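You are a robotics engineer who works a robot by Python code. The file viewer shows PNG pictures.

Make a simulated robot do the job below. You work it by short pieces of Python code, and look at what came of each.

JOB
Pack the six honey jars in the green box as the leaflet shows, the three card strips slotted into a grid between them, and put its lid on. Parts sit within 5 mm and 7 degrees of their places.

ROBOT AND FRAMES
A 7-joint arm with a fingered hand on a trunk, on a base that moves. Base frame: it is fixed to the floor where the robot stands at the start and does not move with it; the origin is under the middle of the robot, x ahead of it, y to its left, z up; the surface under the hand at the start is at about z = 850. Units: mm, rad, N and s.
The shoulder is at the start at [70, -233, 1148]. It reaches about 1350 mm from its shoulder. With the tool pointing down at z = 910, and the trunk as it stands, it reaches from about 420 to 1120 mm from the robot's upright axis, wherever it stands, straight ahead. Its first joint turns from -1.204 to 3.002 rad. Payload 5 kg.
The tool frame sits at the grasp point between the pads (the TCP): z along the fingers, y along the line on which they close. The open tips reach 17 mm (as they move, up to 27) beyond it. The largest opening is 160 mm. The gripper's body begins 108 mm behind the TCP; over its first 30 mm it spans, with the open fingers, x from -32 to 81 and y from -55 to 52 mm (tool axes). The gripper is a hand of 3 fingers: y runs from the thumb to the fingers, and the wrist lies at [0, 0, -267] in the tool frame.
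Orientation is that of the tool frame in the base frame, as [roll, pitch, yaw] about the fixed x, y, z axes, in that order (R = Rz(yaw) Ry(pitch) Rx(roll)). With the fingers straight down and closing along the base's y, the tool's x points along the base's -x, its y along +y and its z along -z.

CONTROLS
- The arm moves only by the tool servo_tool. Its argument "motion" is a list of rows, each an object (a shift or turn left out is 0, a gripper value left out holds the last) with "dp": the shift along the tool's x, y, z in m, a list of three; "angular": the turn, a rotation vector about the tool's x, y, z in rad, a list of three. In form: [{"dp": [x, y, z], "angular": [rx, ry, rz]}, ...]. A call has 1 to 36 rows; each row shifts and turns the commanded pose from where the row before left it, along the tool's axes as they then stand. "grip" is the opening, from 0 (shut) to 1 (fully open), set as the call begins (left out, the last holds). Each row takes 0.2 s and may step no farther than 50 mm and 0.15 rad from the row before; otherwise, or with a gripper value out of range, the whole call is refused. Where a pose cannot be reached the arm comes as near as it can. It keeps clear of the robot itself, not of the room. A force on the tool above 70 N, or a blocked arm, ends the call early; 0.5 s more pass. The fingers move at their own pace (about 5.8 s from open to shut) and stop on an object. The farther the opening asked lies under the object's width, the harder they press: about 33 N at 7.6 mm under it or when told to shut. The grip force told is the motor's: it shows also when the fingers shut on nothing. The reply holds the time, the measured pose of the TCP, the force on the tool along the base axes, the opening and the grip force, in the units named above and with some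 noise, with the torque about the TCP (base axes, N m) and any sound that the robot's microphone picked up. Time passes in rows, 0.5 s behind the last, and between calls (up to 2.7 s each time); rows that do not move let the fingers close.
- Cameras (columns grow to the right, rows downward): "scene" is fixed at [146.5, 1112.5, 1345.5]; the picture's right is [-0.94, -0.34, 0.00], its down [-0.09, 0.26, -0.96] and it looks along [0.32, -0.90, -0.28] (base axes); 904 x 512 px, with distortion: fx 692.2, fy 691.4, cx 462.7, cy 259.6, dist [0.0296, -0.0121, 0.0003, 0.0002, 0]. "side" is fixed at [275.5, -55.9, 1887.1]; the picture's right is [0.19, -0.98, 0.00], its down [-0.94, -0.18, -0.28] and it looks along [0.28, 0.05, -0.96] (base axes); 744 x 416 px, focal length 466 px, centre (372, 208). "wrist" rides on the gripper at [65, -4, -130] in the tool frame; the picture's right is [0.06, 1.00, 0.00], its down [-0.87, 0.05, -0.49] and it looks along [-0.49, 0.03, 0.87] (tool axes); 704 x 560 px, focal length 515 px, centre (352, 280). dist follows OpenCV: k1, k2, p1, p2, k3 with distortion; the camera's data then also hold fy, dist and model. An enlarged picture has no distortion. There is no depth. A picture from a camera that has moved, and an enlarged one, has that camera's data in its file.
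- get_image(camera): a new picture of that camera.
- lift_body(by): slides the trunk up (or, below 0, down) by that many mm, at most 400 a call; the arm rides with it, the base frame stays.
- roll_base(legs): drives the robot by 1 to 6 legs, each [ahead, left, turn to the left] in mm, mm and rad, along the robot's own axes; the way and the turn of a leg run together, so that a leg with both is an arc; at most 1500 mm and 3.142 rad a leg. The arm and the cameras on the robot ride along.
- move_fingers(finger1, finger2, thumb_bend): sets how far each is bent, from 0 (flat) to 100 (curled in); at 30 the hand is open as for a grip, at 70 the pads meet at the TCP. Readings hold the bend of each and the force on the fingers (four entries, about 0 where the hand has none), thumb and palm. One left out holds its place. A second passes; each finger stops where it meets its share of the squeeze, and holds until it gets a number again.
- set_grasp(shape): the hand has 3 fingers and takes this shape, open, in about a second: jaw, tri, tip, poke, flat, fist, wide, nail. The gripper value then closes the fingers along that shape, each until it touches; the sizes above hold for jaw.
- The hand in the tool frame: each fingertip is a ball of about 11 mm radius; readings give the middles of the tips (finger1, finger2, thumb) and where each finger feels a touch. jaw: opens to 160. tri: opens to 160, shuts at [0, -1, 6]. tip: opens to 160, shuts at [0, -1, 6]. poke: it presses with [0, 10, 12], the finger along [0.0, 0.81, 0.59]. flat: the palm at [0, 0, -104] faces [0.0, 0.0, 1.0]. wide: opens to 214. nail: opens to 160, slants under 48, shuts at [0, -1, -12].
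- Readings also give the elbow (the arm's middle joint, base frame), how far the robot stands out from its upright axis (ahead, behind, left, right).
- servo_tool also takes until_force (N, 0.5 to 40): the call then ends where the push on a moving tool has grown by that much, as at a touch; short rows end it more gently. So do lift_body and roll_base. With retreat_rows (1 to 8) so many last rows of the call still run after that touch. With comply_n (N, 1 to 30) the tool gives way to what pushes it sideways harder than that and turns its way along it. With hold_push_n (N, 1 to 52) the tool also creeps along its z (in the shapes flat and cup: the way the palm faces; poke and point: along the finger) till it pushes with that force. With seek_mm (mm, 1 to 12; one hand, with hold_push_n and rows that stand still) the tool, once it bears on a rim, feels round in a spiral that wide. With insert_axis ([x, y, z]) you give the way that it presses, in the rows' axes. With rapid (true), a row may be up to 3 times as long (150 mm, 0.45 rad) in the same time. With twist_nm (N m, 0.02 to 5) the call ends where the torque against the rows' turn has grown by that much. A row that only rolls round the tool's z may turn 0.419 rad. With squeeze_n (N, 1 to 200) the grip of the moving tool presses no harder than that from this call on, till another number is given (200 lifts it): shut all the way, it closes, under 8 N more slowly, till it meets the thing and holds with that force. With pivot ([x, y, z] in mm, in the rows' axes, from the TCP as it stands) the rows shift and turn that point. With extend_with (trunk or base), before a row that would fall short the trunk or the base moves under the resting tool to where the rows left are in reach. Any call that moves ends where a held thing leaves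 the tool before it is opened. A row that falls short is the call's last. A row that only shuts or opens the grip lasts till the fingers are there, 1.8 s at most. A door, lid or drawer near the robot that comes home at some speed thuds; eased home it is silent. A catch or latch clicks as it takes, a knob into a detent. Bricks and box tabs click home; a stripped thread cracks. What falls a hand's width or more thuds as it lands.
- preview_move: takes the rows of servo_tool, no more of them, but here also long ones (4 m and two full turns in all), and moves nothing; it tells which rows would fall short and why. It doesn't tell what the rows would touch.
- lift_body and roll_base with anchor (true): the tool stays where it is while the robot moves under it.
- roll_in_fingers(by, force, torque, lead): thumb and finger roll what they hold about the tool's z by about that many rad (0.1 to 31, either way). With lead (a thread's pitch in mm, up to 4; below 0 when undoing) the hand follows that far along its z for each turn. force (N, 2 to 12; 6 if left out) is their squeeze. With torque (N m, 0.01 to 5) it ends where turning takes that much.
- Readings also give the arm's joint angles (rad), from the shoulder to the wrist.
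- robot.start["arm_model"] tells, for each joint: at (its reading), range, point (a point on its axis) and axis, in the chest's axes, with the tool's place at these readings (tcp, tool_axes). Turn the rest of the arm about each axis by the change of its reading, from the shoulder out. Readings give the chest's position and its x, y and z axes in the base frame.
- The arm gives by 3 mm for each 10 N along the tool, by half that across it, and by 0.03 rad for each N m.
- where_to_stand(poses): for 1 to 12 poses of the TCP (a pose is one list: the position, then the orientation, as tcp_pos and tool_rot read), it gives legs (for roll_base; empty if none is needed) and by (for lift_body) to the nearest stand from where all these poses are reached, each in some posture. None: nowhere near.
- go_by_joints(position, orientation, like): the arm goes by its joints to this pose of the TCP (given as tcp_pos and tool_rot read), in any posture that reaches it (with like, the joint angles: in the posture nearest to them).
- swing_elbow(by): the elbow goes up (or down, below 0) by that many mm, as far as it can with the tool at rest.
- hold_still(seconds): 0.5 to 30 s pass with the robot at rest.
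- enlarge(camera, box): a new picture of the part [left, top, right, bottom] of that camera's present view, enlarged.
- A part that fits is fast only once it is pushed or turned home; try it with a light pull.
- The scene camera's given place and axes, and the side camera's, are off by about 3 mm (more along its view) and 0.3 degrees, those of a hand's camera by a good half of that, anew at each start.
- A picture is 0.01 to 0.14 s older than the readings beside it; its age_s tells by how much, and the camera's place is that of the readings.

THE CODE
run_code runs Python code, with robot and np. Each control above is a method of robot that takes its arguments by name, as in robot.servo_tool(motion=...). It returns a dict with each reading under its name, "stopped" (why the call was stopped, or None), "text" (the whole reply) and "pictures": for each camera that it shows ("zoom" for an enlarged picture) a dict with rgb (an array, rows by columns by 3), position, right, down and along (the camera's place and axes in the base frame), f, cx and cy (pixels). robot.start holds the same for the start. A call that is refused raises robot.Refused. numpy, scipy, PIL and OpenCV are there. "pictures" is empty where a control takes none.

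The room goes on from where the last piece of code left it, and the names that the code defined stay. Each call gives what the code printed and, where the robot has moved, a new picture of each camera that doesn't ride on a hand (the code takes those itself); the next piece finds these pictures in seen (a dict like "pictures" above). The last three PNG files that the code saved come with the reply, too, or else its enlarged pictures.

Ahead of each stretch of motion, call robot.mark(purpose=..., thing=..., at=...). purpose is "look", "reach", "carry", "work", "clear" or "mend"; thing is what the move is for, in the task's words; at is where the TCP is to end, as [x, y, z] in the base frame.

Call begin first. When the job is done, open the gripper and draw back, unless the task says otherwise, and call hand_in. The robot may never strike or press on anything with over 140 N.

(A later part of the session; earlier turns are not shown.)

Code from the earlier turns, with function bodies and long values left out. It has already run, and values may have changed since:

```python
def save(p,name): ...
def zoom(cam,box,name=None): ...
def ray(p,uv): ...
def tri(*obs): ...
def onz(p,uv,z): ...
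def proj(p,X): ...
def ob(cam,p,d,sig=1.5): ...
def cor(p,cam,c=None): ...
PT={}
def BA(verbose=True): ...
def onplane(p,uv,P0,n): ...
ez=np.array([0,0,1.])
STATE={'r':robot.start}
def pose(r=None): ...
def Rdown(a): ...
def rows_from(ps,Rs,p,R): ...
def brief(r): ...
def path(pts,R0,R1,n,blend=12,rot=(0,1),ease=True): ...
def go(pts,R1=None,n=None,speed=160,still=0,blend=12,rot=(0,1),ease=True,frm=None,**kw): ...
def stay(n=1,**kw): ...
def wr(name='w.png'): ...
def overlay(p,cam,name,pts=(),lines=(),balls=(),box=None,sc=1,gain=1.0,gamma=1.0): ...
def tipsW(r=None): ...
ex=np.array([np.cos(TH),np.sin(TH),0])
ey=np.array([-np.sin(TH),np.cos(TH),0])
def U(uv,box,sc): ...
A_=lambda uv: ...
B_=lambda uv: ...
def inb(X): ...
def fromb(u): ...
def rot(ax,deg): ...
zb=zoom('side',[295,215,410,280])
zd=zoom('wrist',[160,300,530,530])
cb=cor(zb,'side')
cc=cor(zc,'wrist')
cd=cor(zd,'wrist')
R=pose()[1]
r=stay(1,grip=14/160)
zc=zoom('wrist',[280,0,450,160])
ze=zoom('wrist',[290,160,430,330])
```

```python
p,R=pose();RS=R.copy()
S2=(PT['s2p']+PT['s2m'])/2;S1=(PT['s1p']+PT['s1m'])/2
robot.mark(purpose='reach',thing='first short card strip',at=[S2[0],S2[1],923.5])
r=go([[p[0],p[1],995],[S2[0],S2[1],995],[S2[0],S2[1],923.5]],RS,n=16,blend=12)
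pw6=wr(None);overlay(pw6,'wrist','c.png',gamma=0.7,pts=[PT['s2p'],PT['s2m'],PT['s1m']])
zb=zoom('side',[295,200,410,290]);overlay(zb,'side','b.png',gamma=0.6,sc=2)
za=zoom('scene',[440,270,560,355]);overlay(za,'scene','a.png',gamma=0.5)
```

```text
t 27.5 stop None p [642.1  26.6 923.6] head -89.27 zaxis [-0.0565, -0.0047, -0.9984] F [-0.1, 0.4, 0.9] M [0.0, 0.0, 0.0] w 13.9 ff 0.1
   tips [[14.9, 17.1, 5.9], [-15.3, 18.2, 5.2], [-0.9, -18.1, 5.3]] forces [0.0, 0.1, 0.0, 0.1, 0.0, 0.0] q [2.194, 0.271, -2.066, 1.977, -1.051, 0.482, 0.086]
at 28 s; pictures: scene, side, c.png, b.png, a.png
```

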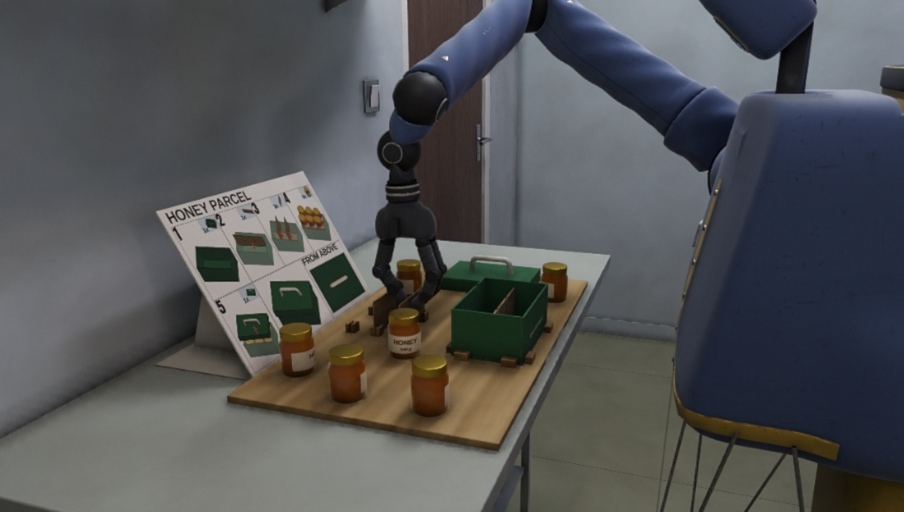

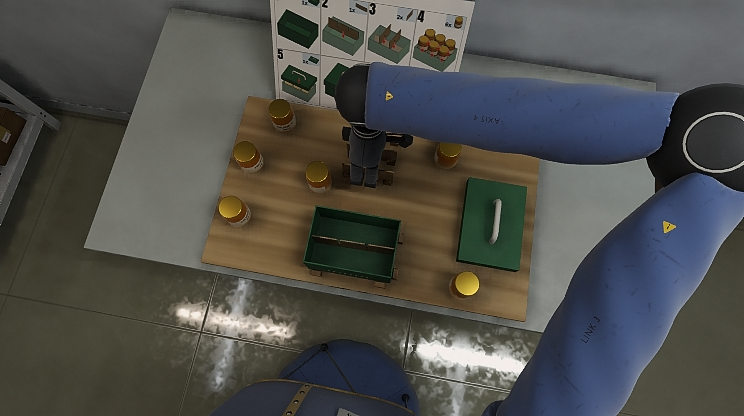

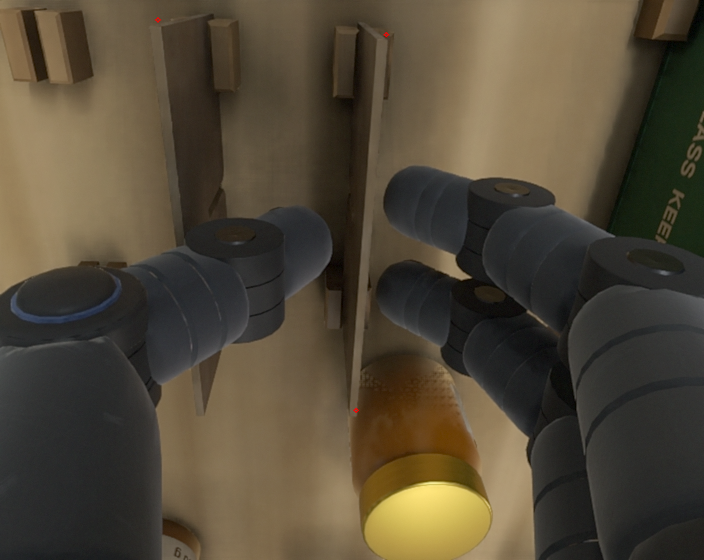

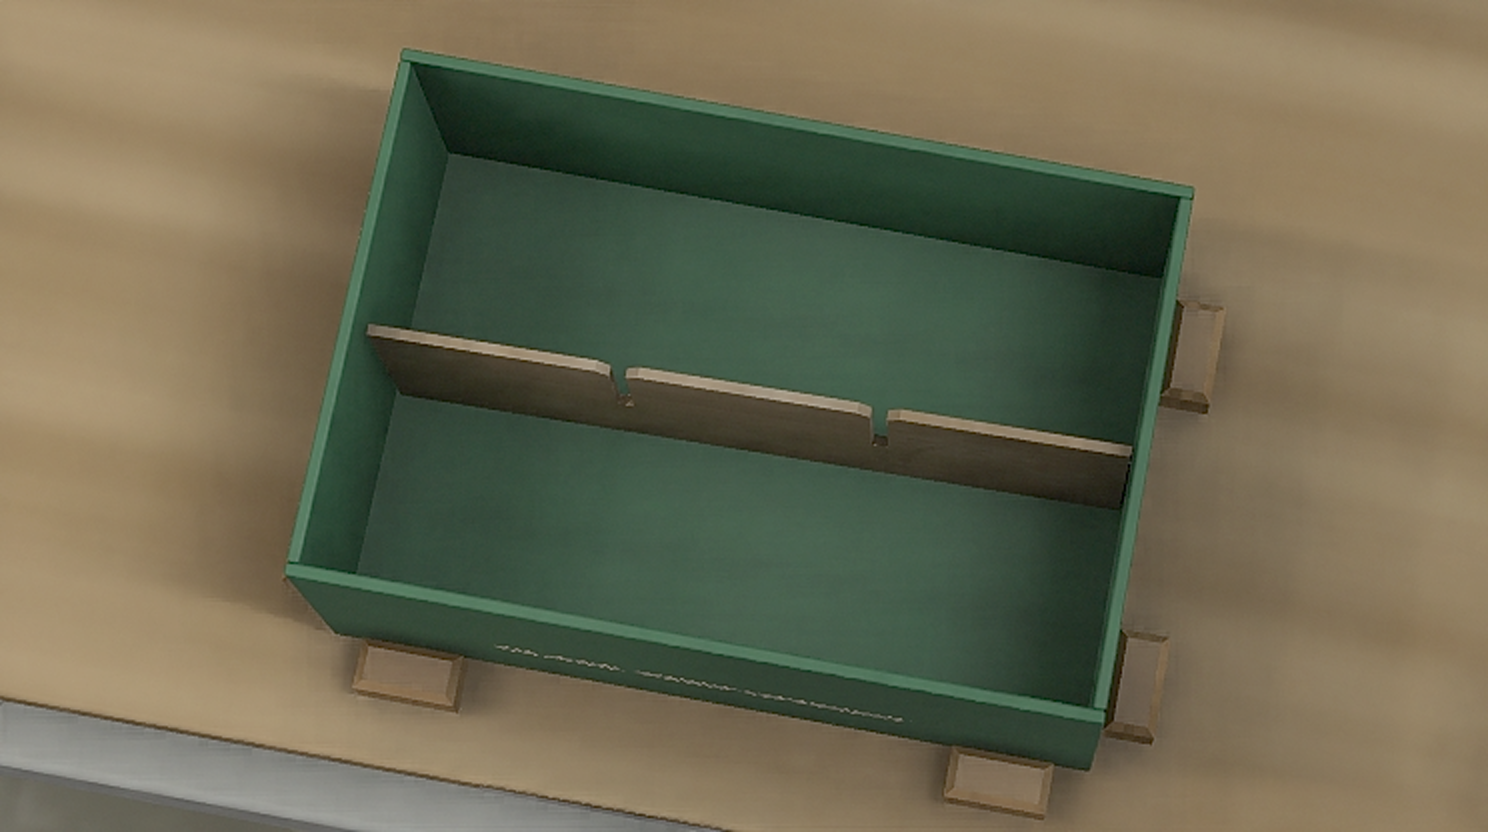

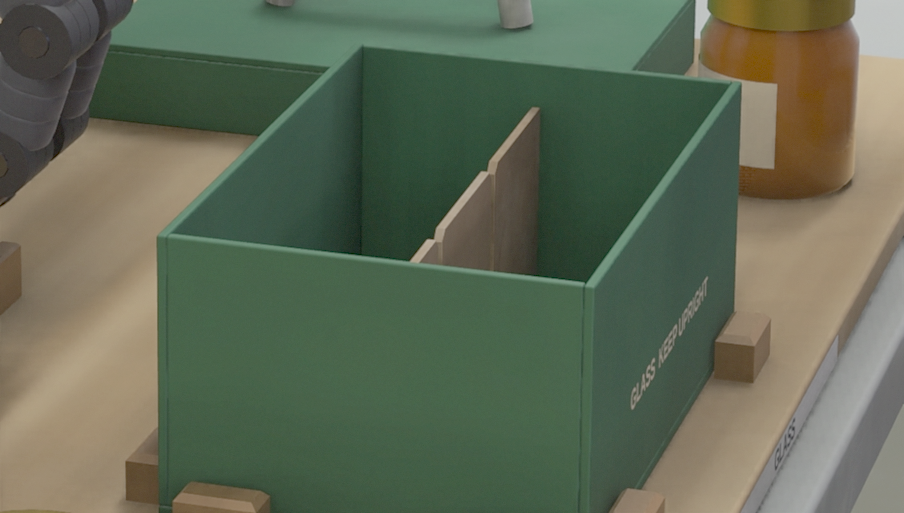

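```python
cb=cor(zb,'side');ca=cor(za,'scene')
X,e=tri((ca,(535.5,107)),(cb,(1131/2,451/2)));print('top -y',inb(X),e)
ZT=X[2]
for uv in [(1131,451),(901,414),(860,407.5),(639,372.5),(598,366),(368,329)]: print('top',inb(onz(cb,np.array(uv)/2,ZT)))
for uv in [(411,61),(299,562),(1094,707),(1180,196)]: print('inner rim',inb(onz(cb,np.array(uv)/2,945.7)))
R=pose()[1]
r=robot.servo_tool(motion=[{'dp':(R.T@[-0.0011,0.0003,0]).tolist()}]+[{'dp':[0,0,0]}]*4,grip=0,squeeze_n=12);STATE['r']=r;brief(r)
pw7=wr(None);overlay(pw7,'wrist','c.png',gamma=0.7)
```

```text
top -y [  1.88 -87.   931.65] [0.2, 0.2]
top [  1.69 -87.04 931.65]
top [  0.89 -34.69 931.65]
top [  0.73 -25.34 931.65]
top [ -0.17  25.23 931.65]
top [ -0.33  34.64 931.65]
top [ -1.14  87.61 931.65]
inner rim [ 58.72  88.84 945.7 ]
inner rim [-57.95  88.95 945.7 ]
inner rim [-58.47 -88.22 945.7 ]
inner rim [ 58.26 -88.2  945.7 ]
t 28.7 stop None p [641.2  27.1 923.3] head -89.27 zaxis [-0.0565, -0.0047, -0.9984] F [0.1, -0.1, 0.9] M [0.03, 0.0, 0.0] w 0.2 ff 11.8
   tips [[14.5, 10.4, 6.6], [-14.9, 10.1, 5.9], [-0.2, -10.9, 3.8]] forces [4.7, 4.5, 0.1, 0.1, 9.1, 0.0] q [2.192, 0.271, -2.066, 1.979, -1.051, 0.48, 0.087]
    touch: [[14.9, 0.4, 5.8], [-15.1, 1.5, 5.4], [-0.9, -0.5, 4.3]]
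at 29 s; pictures: scene, side, c.png
```

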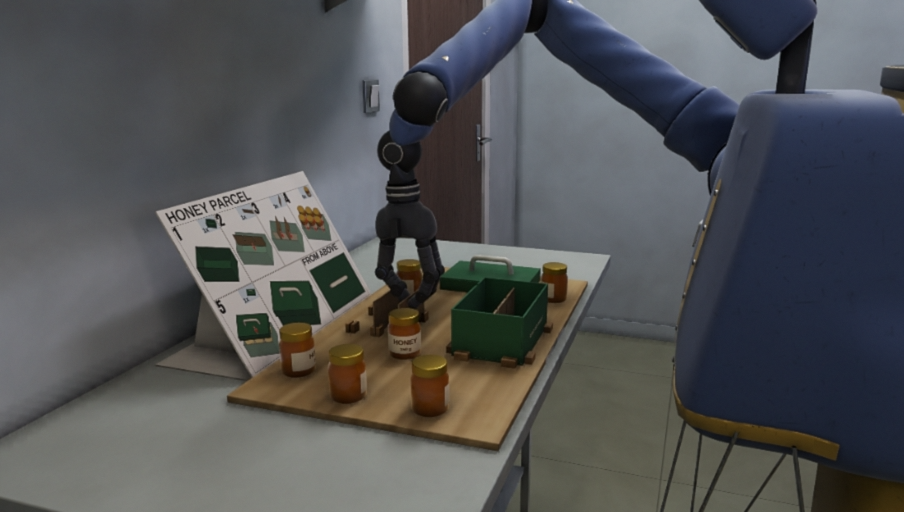

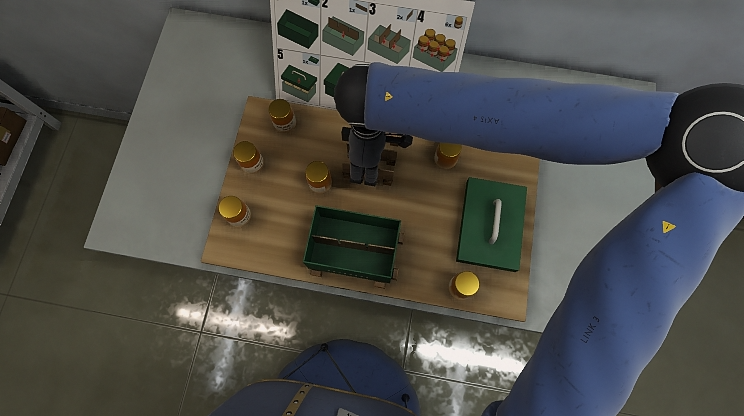

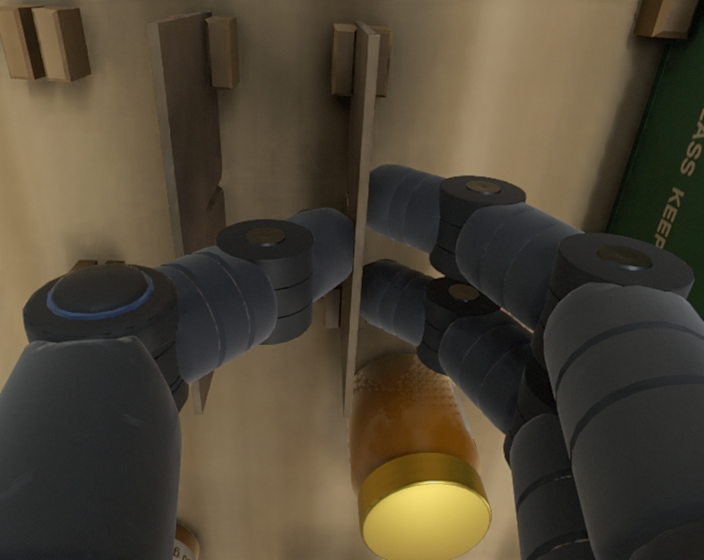

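```python
p,R=pose()
T=fromb([0.5,-30.0,1013])
robot.mark(purpose='carry',thing='first short card strip',at=[T[0],T[1],927])
RX=rot(ez,90)@R
r=go([[p[0],p[1],1030],[T[0]+10,T[1],1030],T],RX,n=22,blend=13,rot=(0.27,0.99))
za=zoom('scene',[440,245,560,330]);overlay(za,'scene','a.png',gamma=0.6,box=[130,0,780,513],sc=2)
zb=zoom('side',[305,205,415,285]);overlay(zb,'side','b.png',gamma=0.6,sc=2)
pw8=wr(None);overlay(pw8,'wrist','c.png',gamma=0.7)
```

```text
t 33.8 stop None p [ 471.8   -6.5 1012.1] head 0.74 zaxis [0.0057, -0.0505, -0.9987] F [-0.2, -0.4, 0.1] M [-0.01, -0.02, 0.05] w 0.2 ff 11.8
   tips [[14.5, 10.4, 6.6], [-14.9, 10.1, 5.9], [0.3, -10.6, 3.6]] forces [5.0, 5.1, 0.1, 0.0, 10.0, 0.1] q [2.484, 0.319, -1.983, 2.351, -0.948, 0.565, -1.143]
    touch: [[15.0, 1.7, 6.4], [-15.7, 1.6, 5.6], [0.7, -0.8, 5.2]]
at 34 s; pictures: scene, side, a.png, b.png, c.png
```

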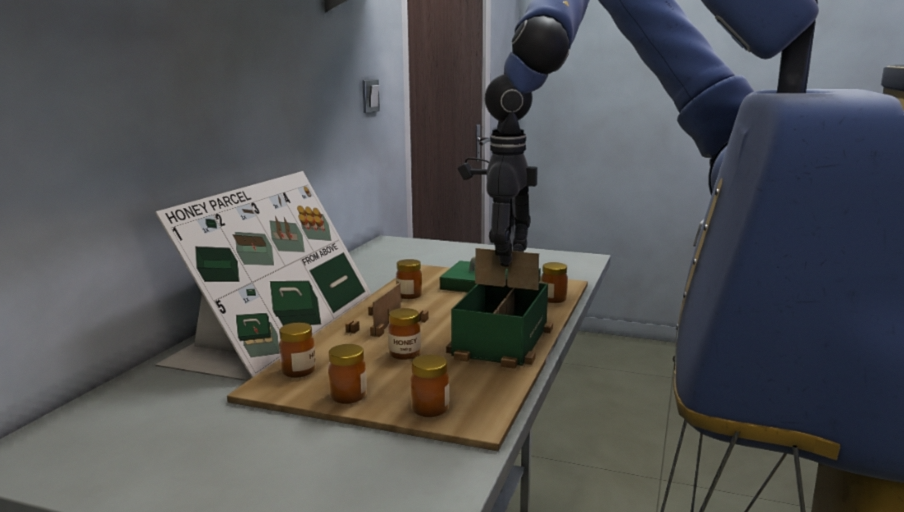

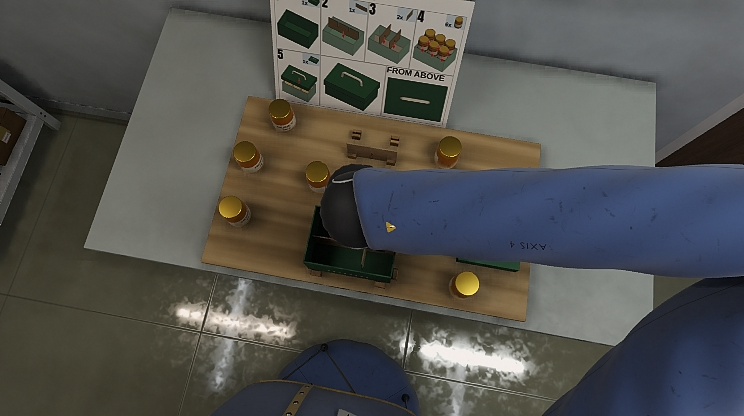

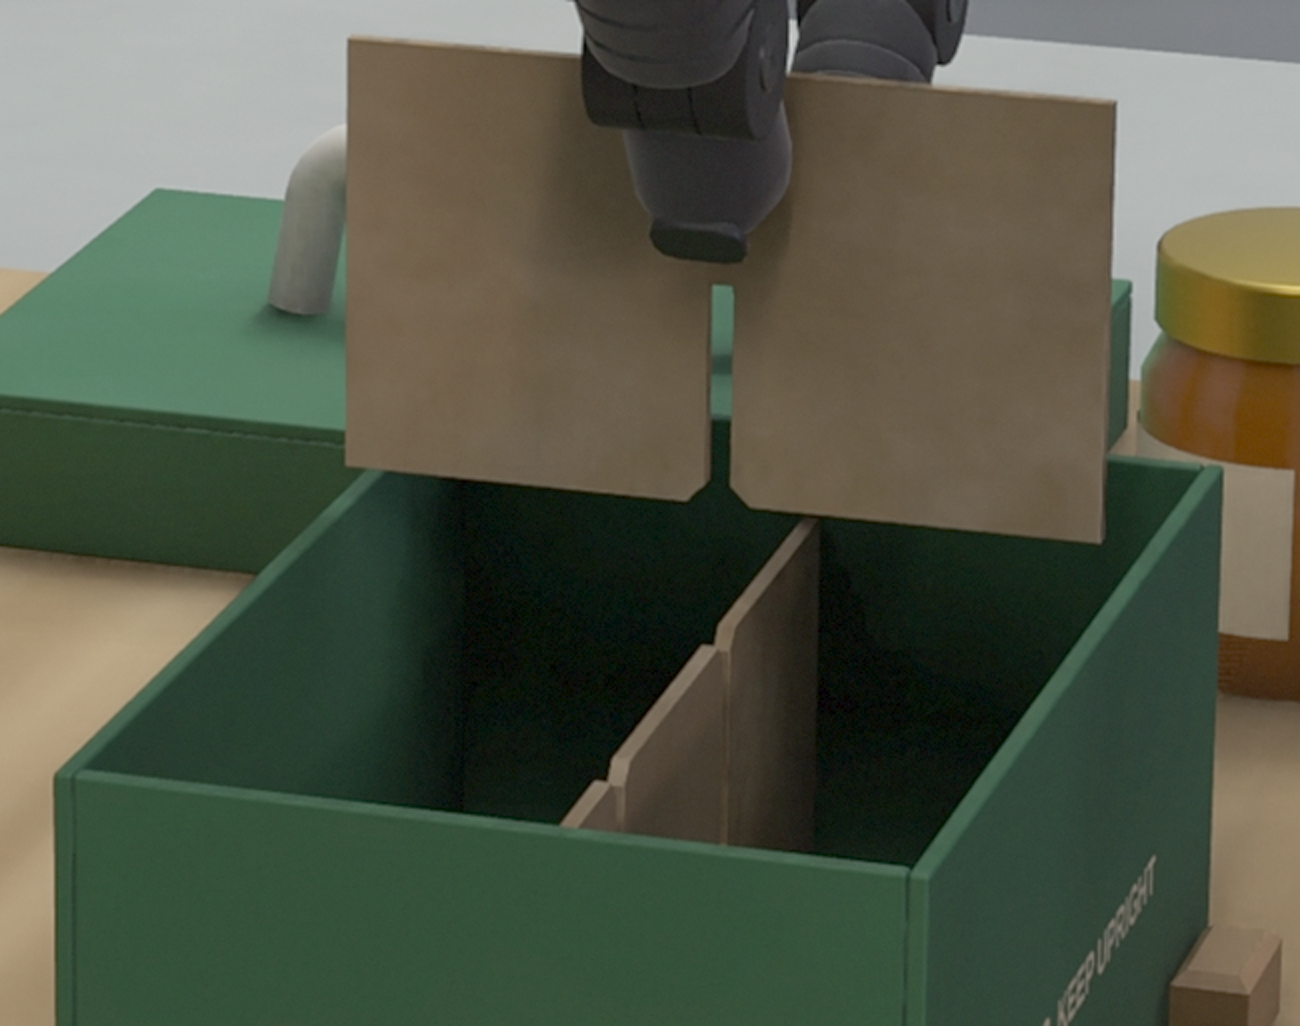

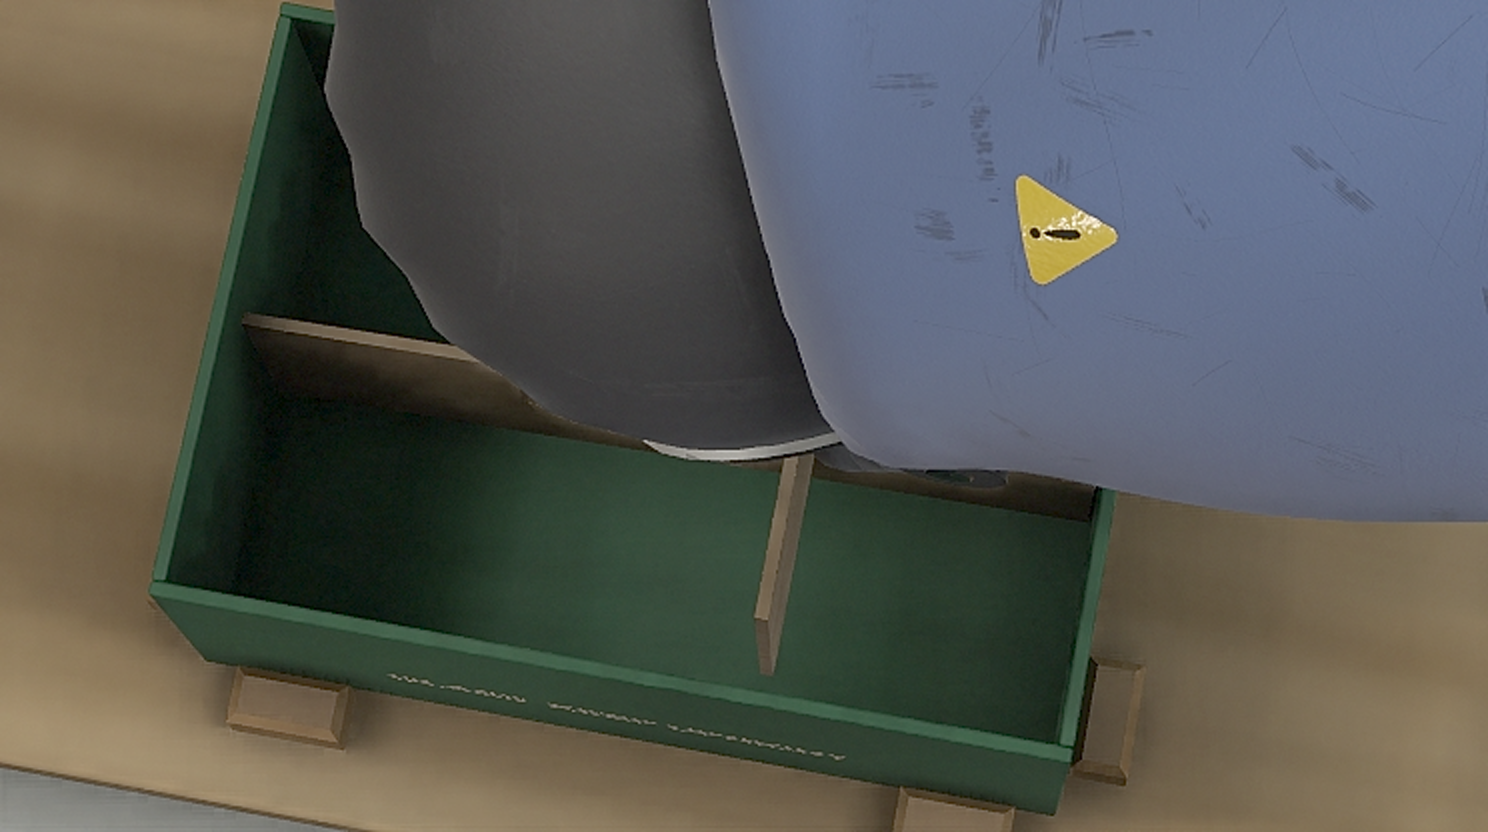

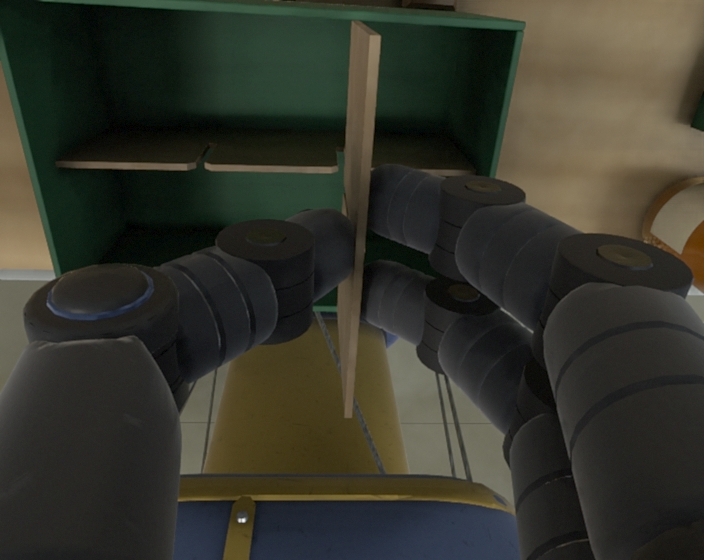

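```python
ca=cor(za,'scene');cb=cor(zb,'side')
A_=lambda uv:(ca,U(uv,[130,0],2));B_=lambda uv:(cb,U(uv,[0,0],2))
top,e1=tri(A_((1113,104)),B_((755,617)));bot,e2=tri(A_((1101,543)),B_((760,672)))
print('near end, +y face: top',inb(top),e1,'bot',inb(bot),e2,np.linalg.norm(top-bot))
print('top edge +y face',inb(onz(*B_((783,460)),top[2])),' -y face',inb(onz(*B_((768,620)),top[2])),inb(onz(*B_((797,460)),top[2])),'bottom -y face',inb(onz(*B_((773,674)),bot[2])),inb(onz(*B_((814,456)),bot[2])))
for uv in [(347,40),(346,465),(690,501),(749,507),(708,483),(730,486)]: print(uv,inb(onplane(*A_(uv),bot,ey)))
zc=zoom('wrist',[270,5,450,195]);overlay(zc,'wrist','c.png',gamma=0.55,sc=2,box=[150,0,550,560])
```

```text
near end, +y face: top [ -56.1   -29.6  1018.16] [0.2, 0.2] bot [-56.14 -28.97 952.37] [0.0, 0.0] 65.79409101432927
top edge +y face [ -27.24  -29.38 1018.16]  -y face [ -56.44  -32.04 1018.16] [ -26.79  -31.88 1018.16] bottom -y face [-56.04 -31.5  952.37] [-12.64 -31.59 952.37]
(347, 40) [  58.67  -28.97 1017.84]
(346, 465) [ 58.6  -28.97 952.19]
(690, 501) [  5.47 -28.97 952.2 ]
(749, 507) [ -3.5  -28.97 952.23]
(708, 483) [  2.78 -28.97 955.27]
(730, 486) [ -0.57 -28.97 955.16]
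at 34 s; pictures: c.png
```

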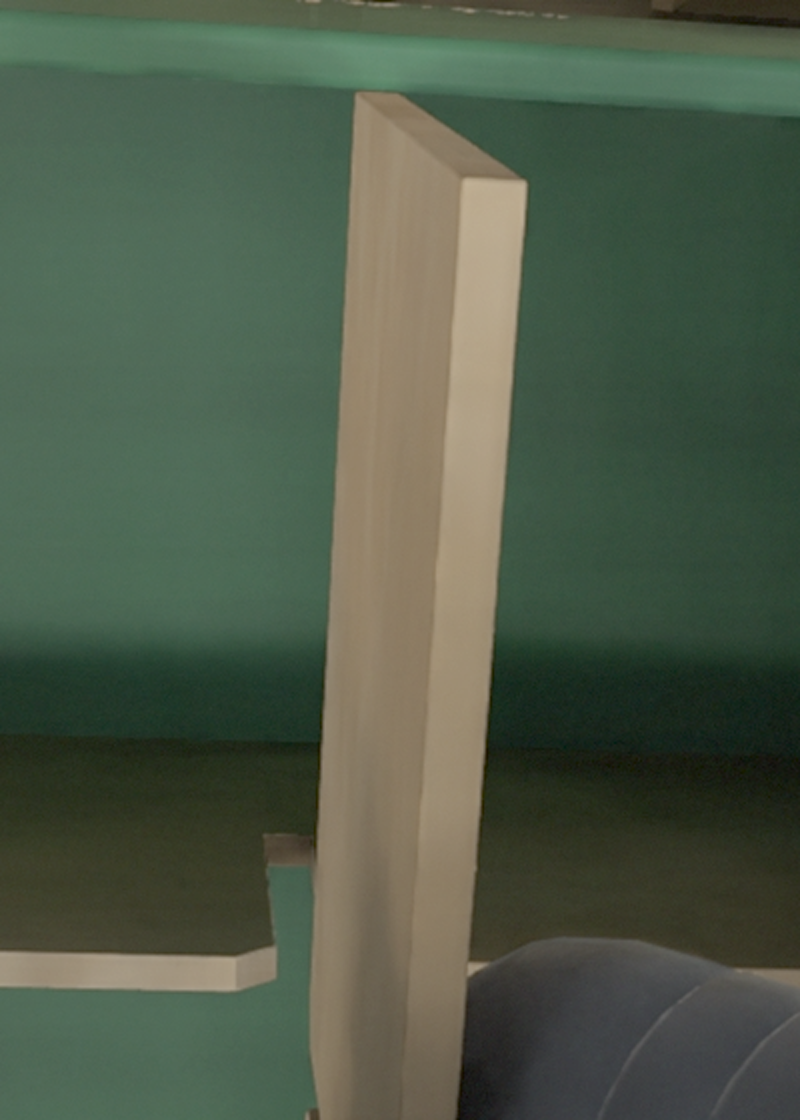

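```python
cc=cor(zc,'wrist');C_=lambda uv:(cc,U(uv,[150,0],2))
print('bot +y face',inb(onz(*C_((355,95)),951)),inb(onz(*C_((311,1040)),951)),'top +y face',inb(onz(*C_((461,178)),1016.2)),inb(onz(*C_((404,1110)),1016.2)),'slot +y edge',inb(onz(*C_((276,962)),927.2)))
p,R=pose();Rd=rot(ex,-0.35)
pb=fromb([1.2,-30.3,952.3])
P1=fromb([0.35,-30.0,949])+Rd@(p-pb);P2=fromb([0.4,-30.0,935])+Rd@(p-pb)
ps=[(p+P1)/2,P1]+[P1+(P2-P1)*k/4 for k in range(1,5)]
r=robot.servo_tool(motion=rows_from(ps,[Rd@R]*6,p,R),until_force=2.5);STATE['r']=r;brief(r)
za=zoom('scene',[440,245,560,330]);overlay(za,'scene','a.png',gamma=0.6,box=[130,0,780,513],sc=2)
zb=zoom('side',[305,205,415,285]);overlay(zb,'side','b.png',gamma=0.6,sc=2,box=[250,150,600,416])
zc=zoom('wrist',[270,100,450,260]);overlay(zc,'wrist','c.png',gamma=0.55)
```

```text
bot +y face [ 56.62 -26.36 951.  ] [  0.74 -26.52 951.  ] top +y face [  56.84  -26.79 1016.2 ] [  19.36  -26.96 1016.2 ] slot +y edge [ -1.37 -25.08 927.2 ]
t 35.3 stop None p [470.9  -5.9 997. ] head 0.69 zaxis [0.0077, -0.0605, -0.9981] F [-0.1, -0.6, -0.8] M [0.02, -0.01, -0.01] w 0.2 ff 11.5
   tips [[14.5, 10.4, 6.6], [-14.9, 10.1, 5.9], [0.3, -10.6, 3.6]] forces [5.0, 5.1, 0.0, 0.0, 10.1, 0.0] q [2.461, 0.305, -1.988, 2.36, -0.948, 0.532, -1.131]
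    touch: [[14.9, 0.9, 5.7], [-15.3, 1.0, 5.1], [0.6, -1.5, 5.2]]
at 35 s; pictures: scene, side, a.png, b.png, c.png
```

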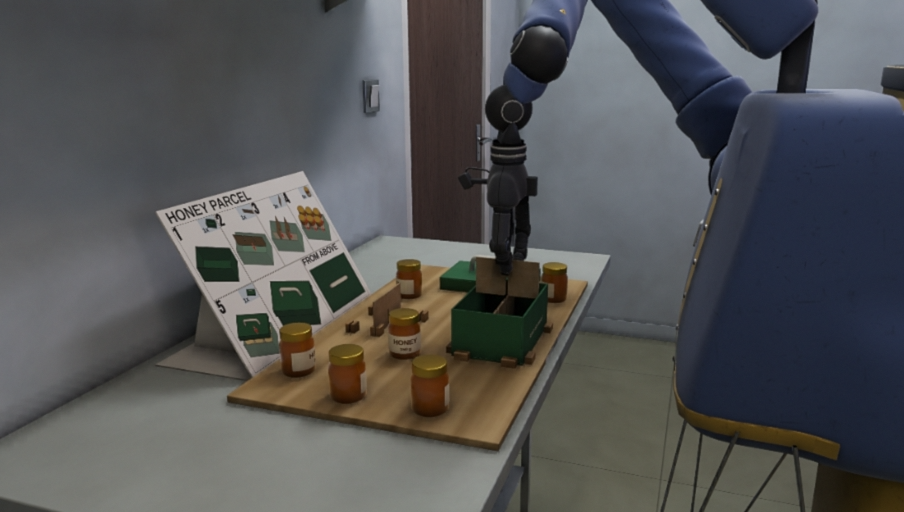

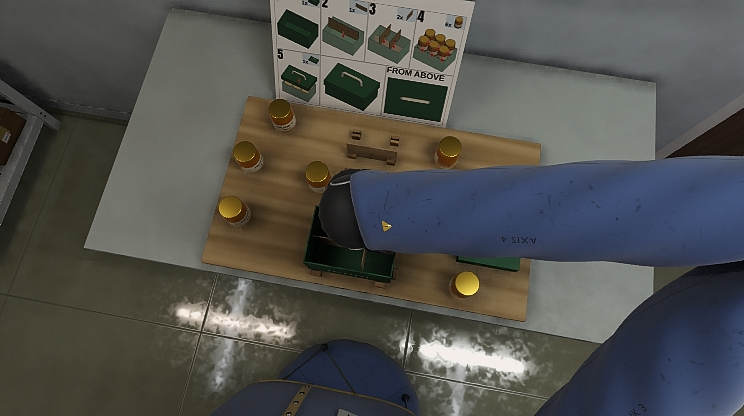

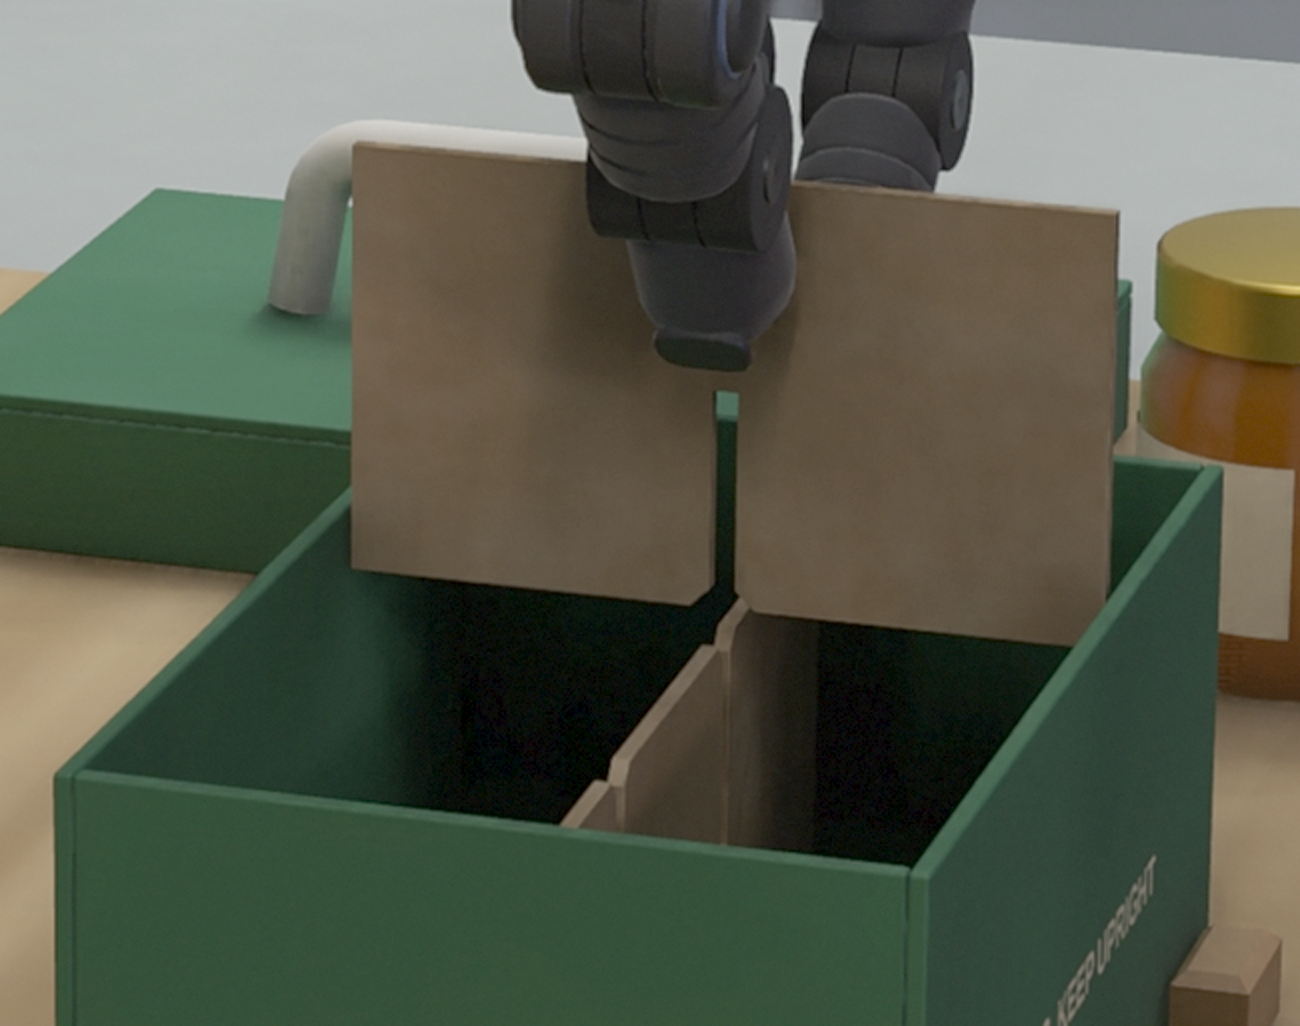

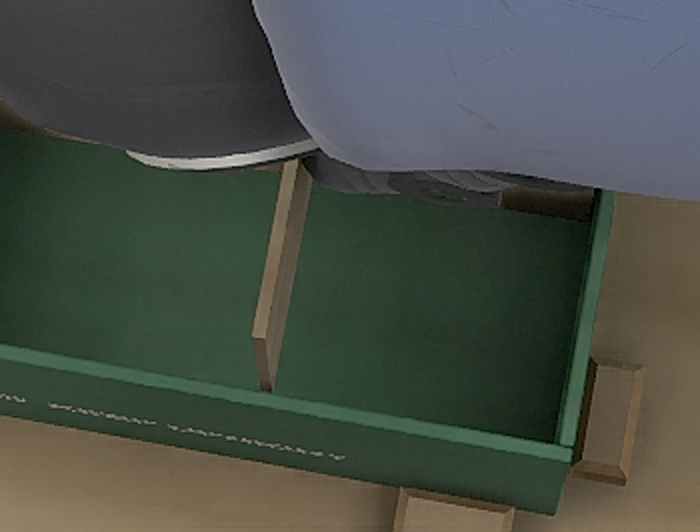

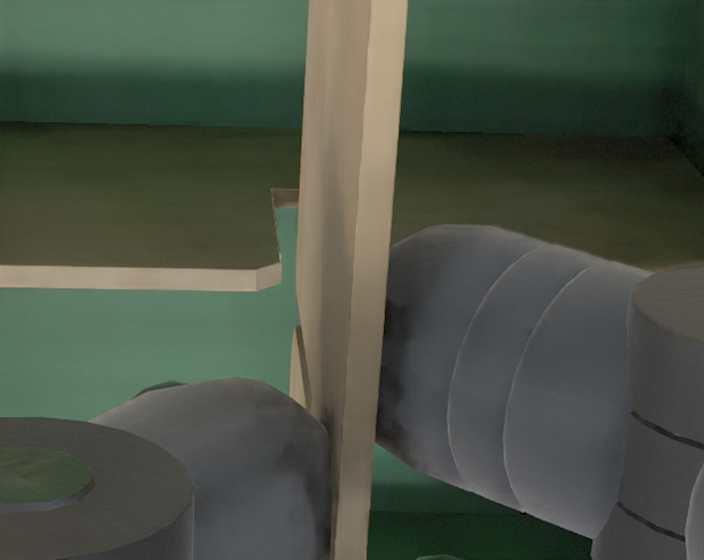

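```python
cc=cor(zc,'wrist');ca=cor(za,'scene');cb=cor(zb,'side')
print('bot +y face',inb(onz(cc,(296,285),935)),inb(onz(cc,(308,2),935)),'slot +y edge',inb(onz(cc,(281,272),927.2)))
top,e=tri((ca,U((1116,213),[130,0],2)),(cb,U((252,336),[250,150],2)));print(inb(top),e)
print([inb(onplane(ca,U(uv,[130,0],2),top,ey)) for uv in [(352,568),(694,605),(753,611)]])
```

```text
bot +y face [  0.48 -25.41 935.  ] [ 30.64 -25.23 935.  ] slot +y edge [ -0.64 -24.12 927.2 ]
[ -57.13  -28.85 1002.27] [0.2, 0.2]
[array([ 57.57, -28.85, 936.13]), array([  4.58, -28.85, 936.17]), array([ -4.42, -28.85, 936.23])]
at 35 s; pictures: none, as the robot has not moved
```

```python
p,R=pose()
r=go([p+0.35*ex+0.35*ey+[0,0,-8],p+0.35*ex+0.35*ey+[0,0,-45]],R,n=11,ease=False,blend=0,until_force=2.0)
za=zoom('scene',[440,260,560,345]);overlay(za,'scene','a.png',gamma=0.6,box=[130,0,780,513],sc=2)
pw8=wr(None);overlay(pw8,'wrist','c.png',gamma=0.7)
```

```text
t 38.3 stop stopped in row 11: the force on the tool changed by as much as was asked; the commanded pose now lies on the row's line, as far along as the tool got p [471.4  -5.9 950.6] head 0.69 zaxis [0.0077, -0.0575, -0.9983] F [0.6, 0.8, 1.5] M [0.02, 0.01, 0.0] w 0.2 ff 12.7
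   tips [[15.1, 8.8, 5.8], [-14.9, 10.1, 5.9], [0.3, -10.6, 3.6]] forces [5.9, 5.6, 0.0, 0.1, 12.6, 0.0] q [2.395, 0.278, -2.023, 2.377, -0.934, 0.435, -1.114]
    touch: [[15.5, 1.1, 5.0], [-14.9, 1.7, 5.3], [-0.4, -1.5, 6.5]]
at 38 s; pictures: scene, side, a.png, c.png
```

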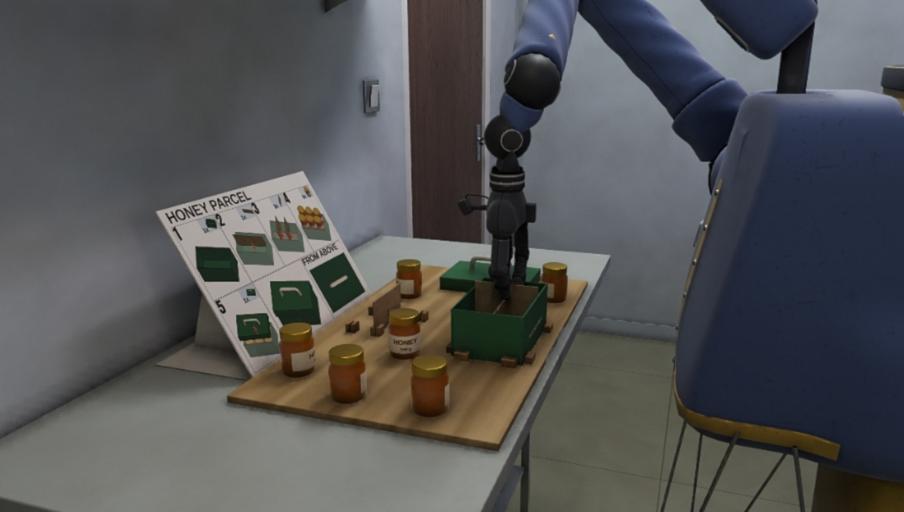

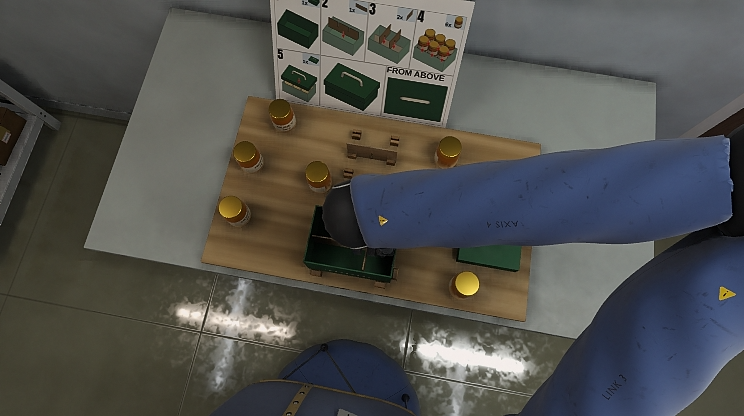

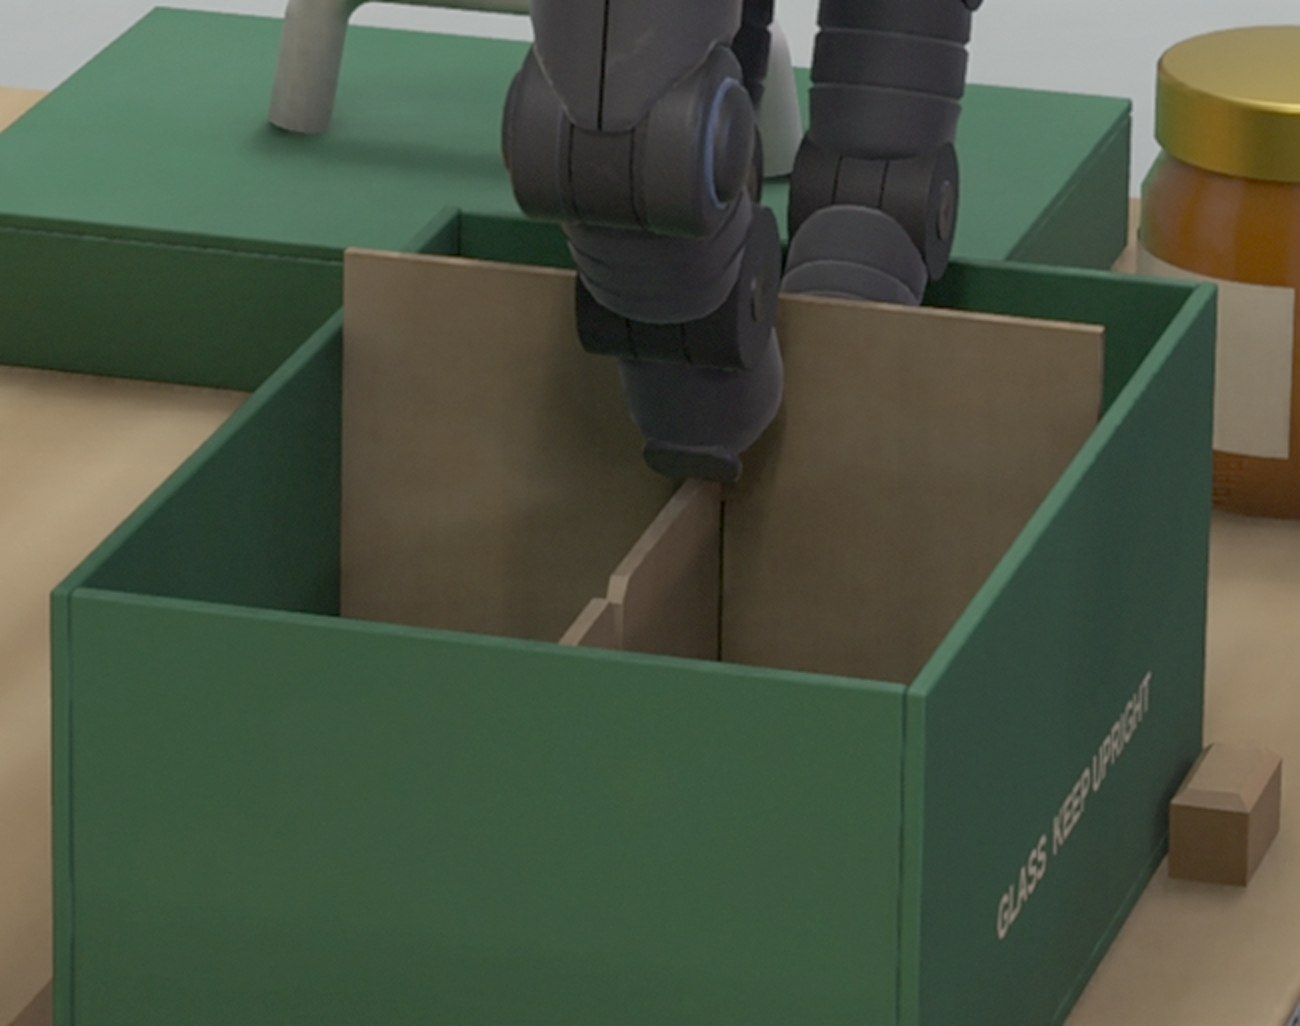

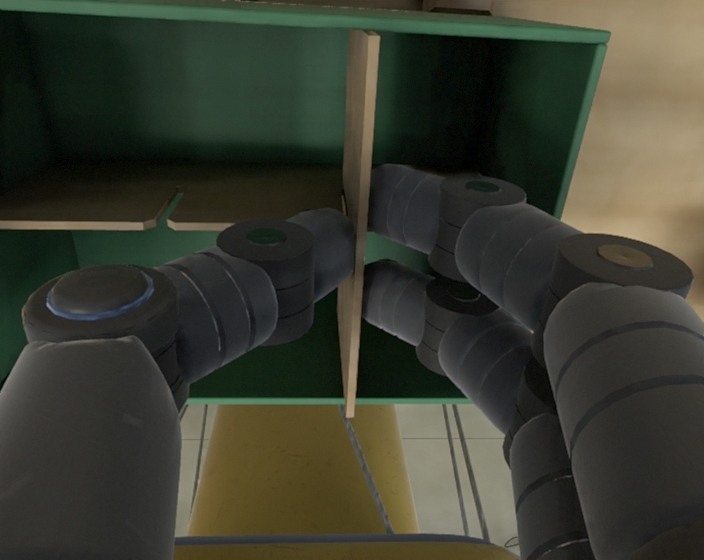

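```python
p,R=pose()
robot.mark(purpose='clear',thing='first short card strip',at=(p+[0,0,1.5]).tolist())
r=robot.servo_tool(motion=[{'dp':(R.T@[0,0,0.0015]).tolist()}]+[{'dp':[0,0,0]}]*3,grip=14/160);STATE['r']=r;brief(r)
za=zoom('scene',[440,260,560,345]);overlay(za,'scene','a.png',gamma=0.6,box=[130,0,780,513],sc=2)
pw8=wr(None);overlay(pw8,'wrist','c.png',gamma=0.7)
```

```text
t 39.5 stop None p [471.4  -7.6 950.9] head 0.69 zaxis [0.0087, -0.0605, -0.9981] F [-0.2, -0.5, 0.5] M [0.0, 0.02, 0.01] w 13.5 ff 0.1
   tips [[15.3, 17.0, 5.8], [-15.9, 17.2, 6.3], [0.5, -17.5, 4.8]] forces [0.1, 0.0, 0.1, 0.0, 0.5, 0.0] q [2.396, 0.279, -2.023, 2.379, -0.934, 0.436, -1.114]
    touch: [-, -, [-0.5, -20.9, 18.8]]
at 39 s; pictures: scene, side, a.png, c.png
```

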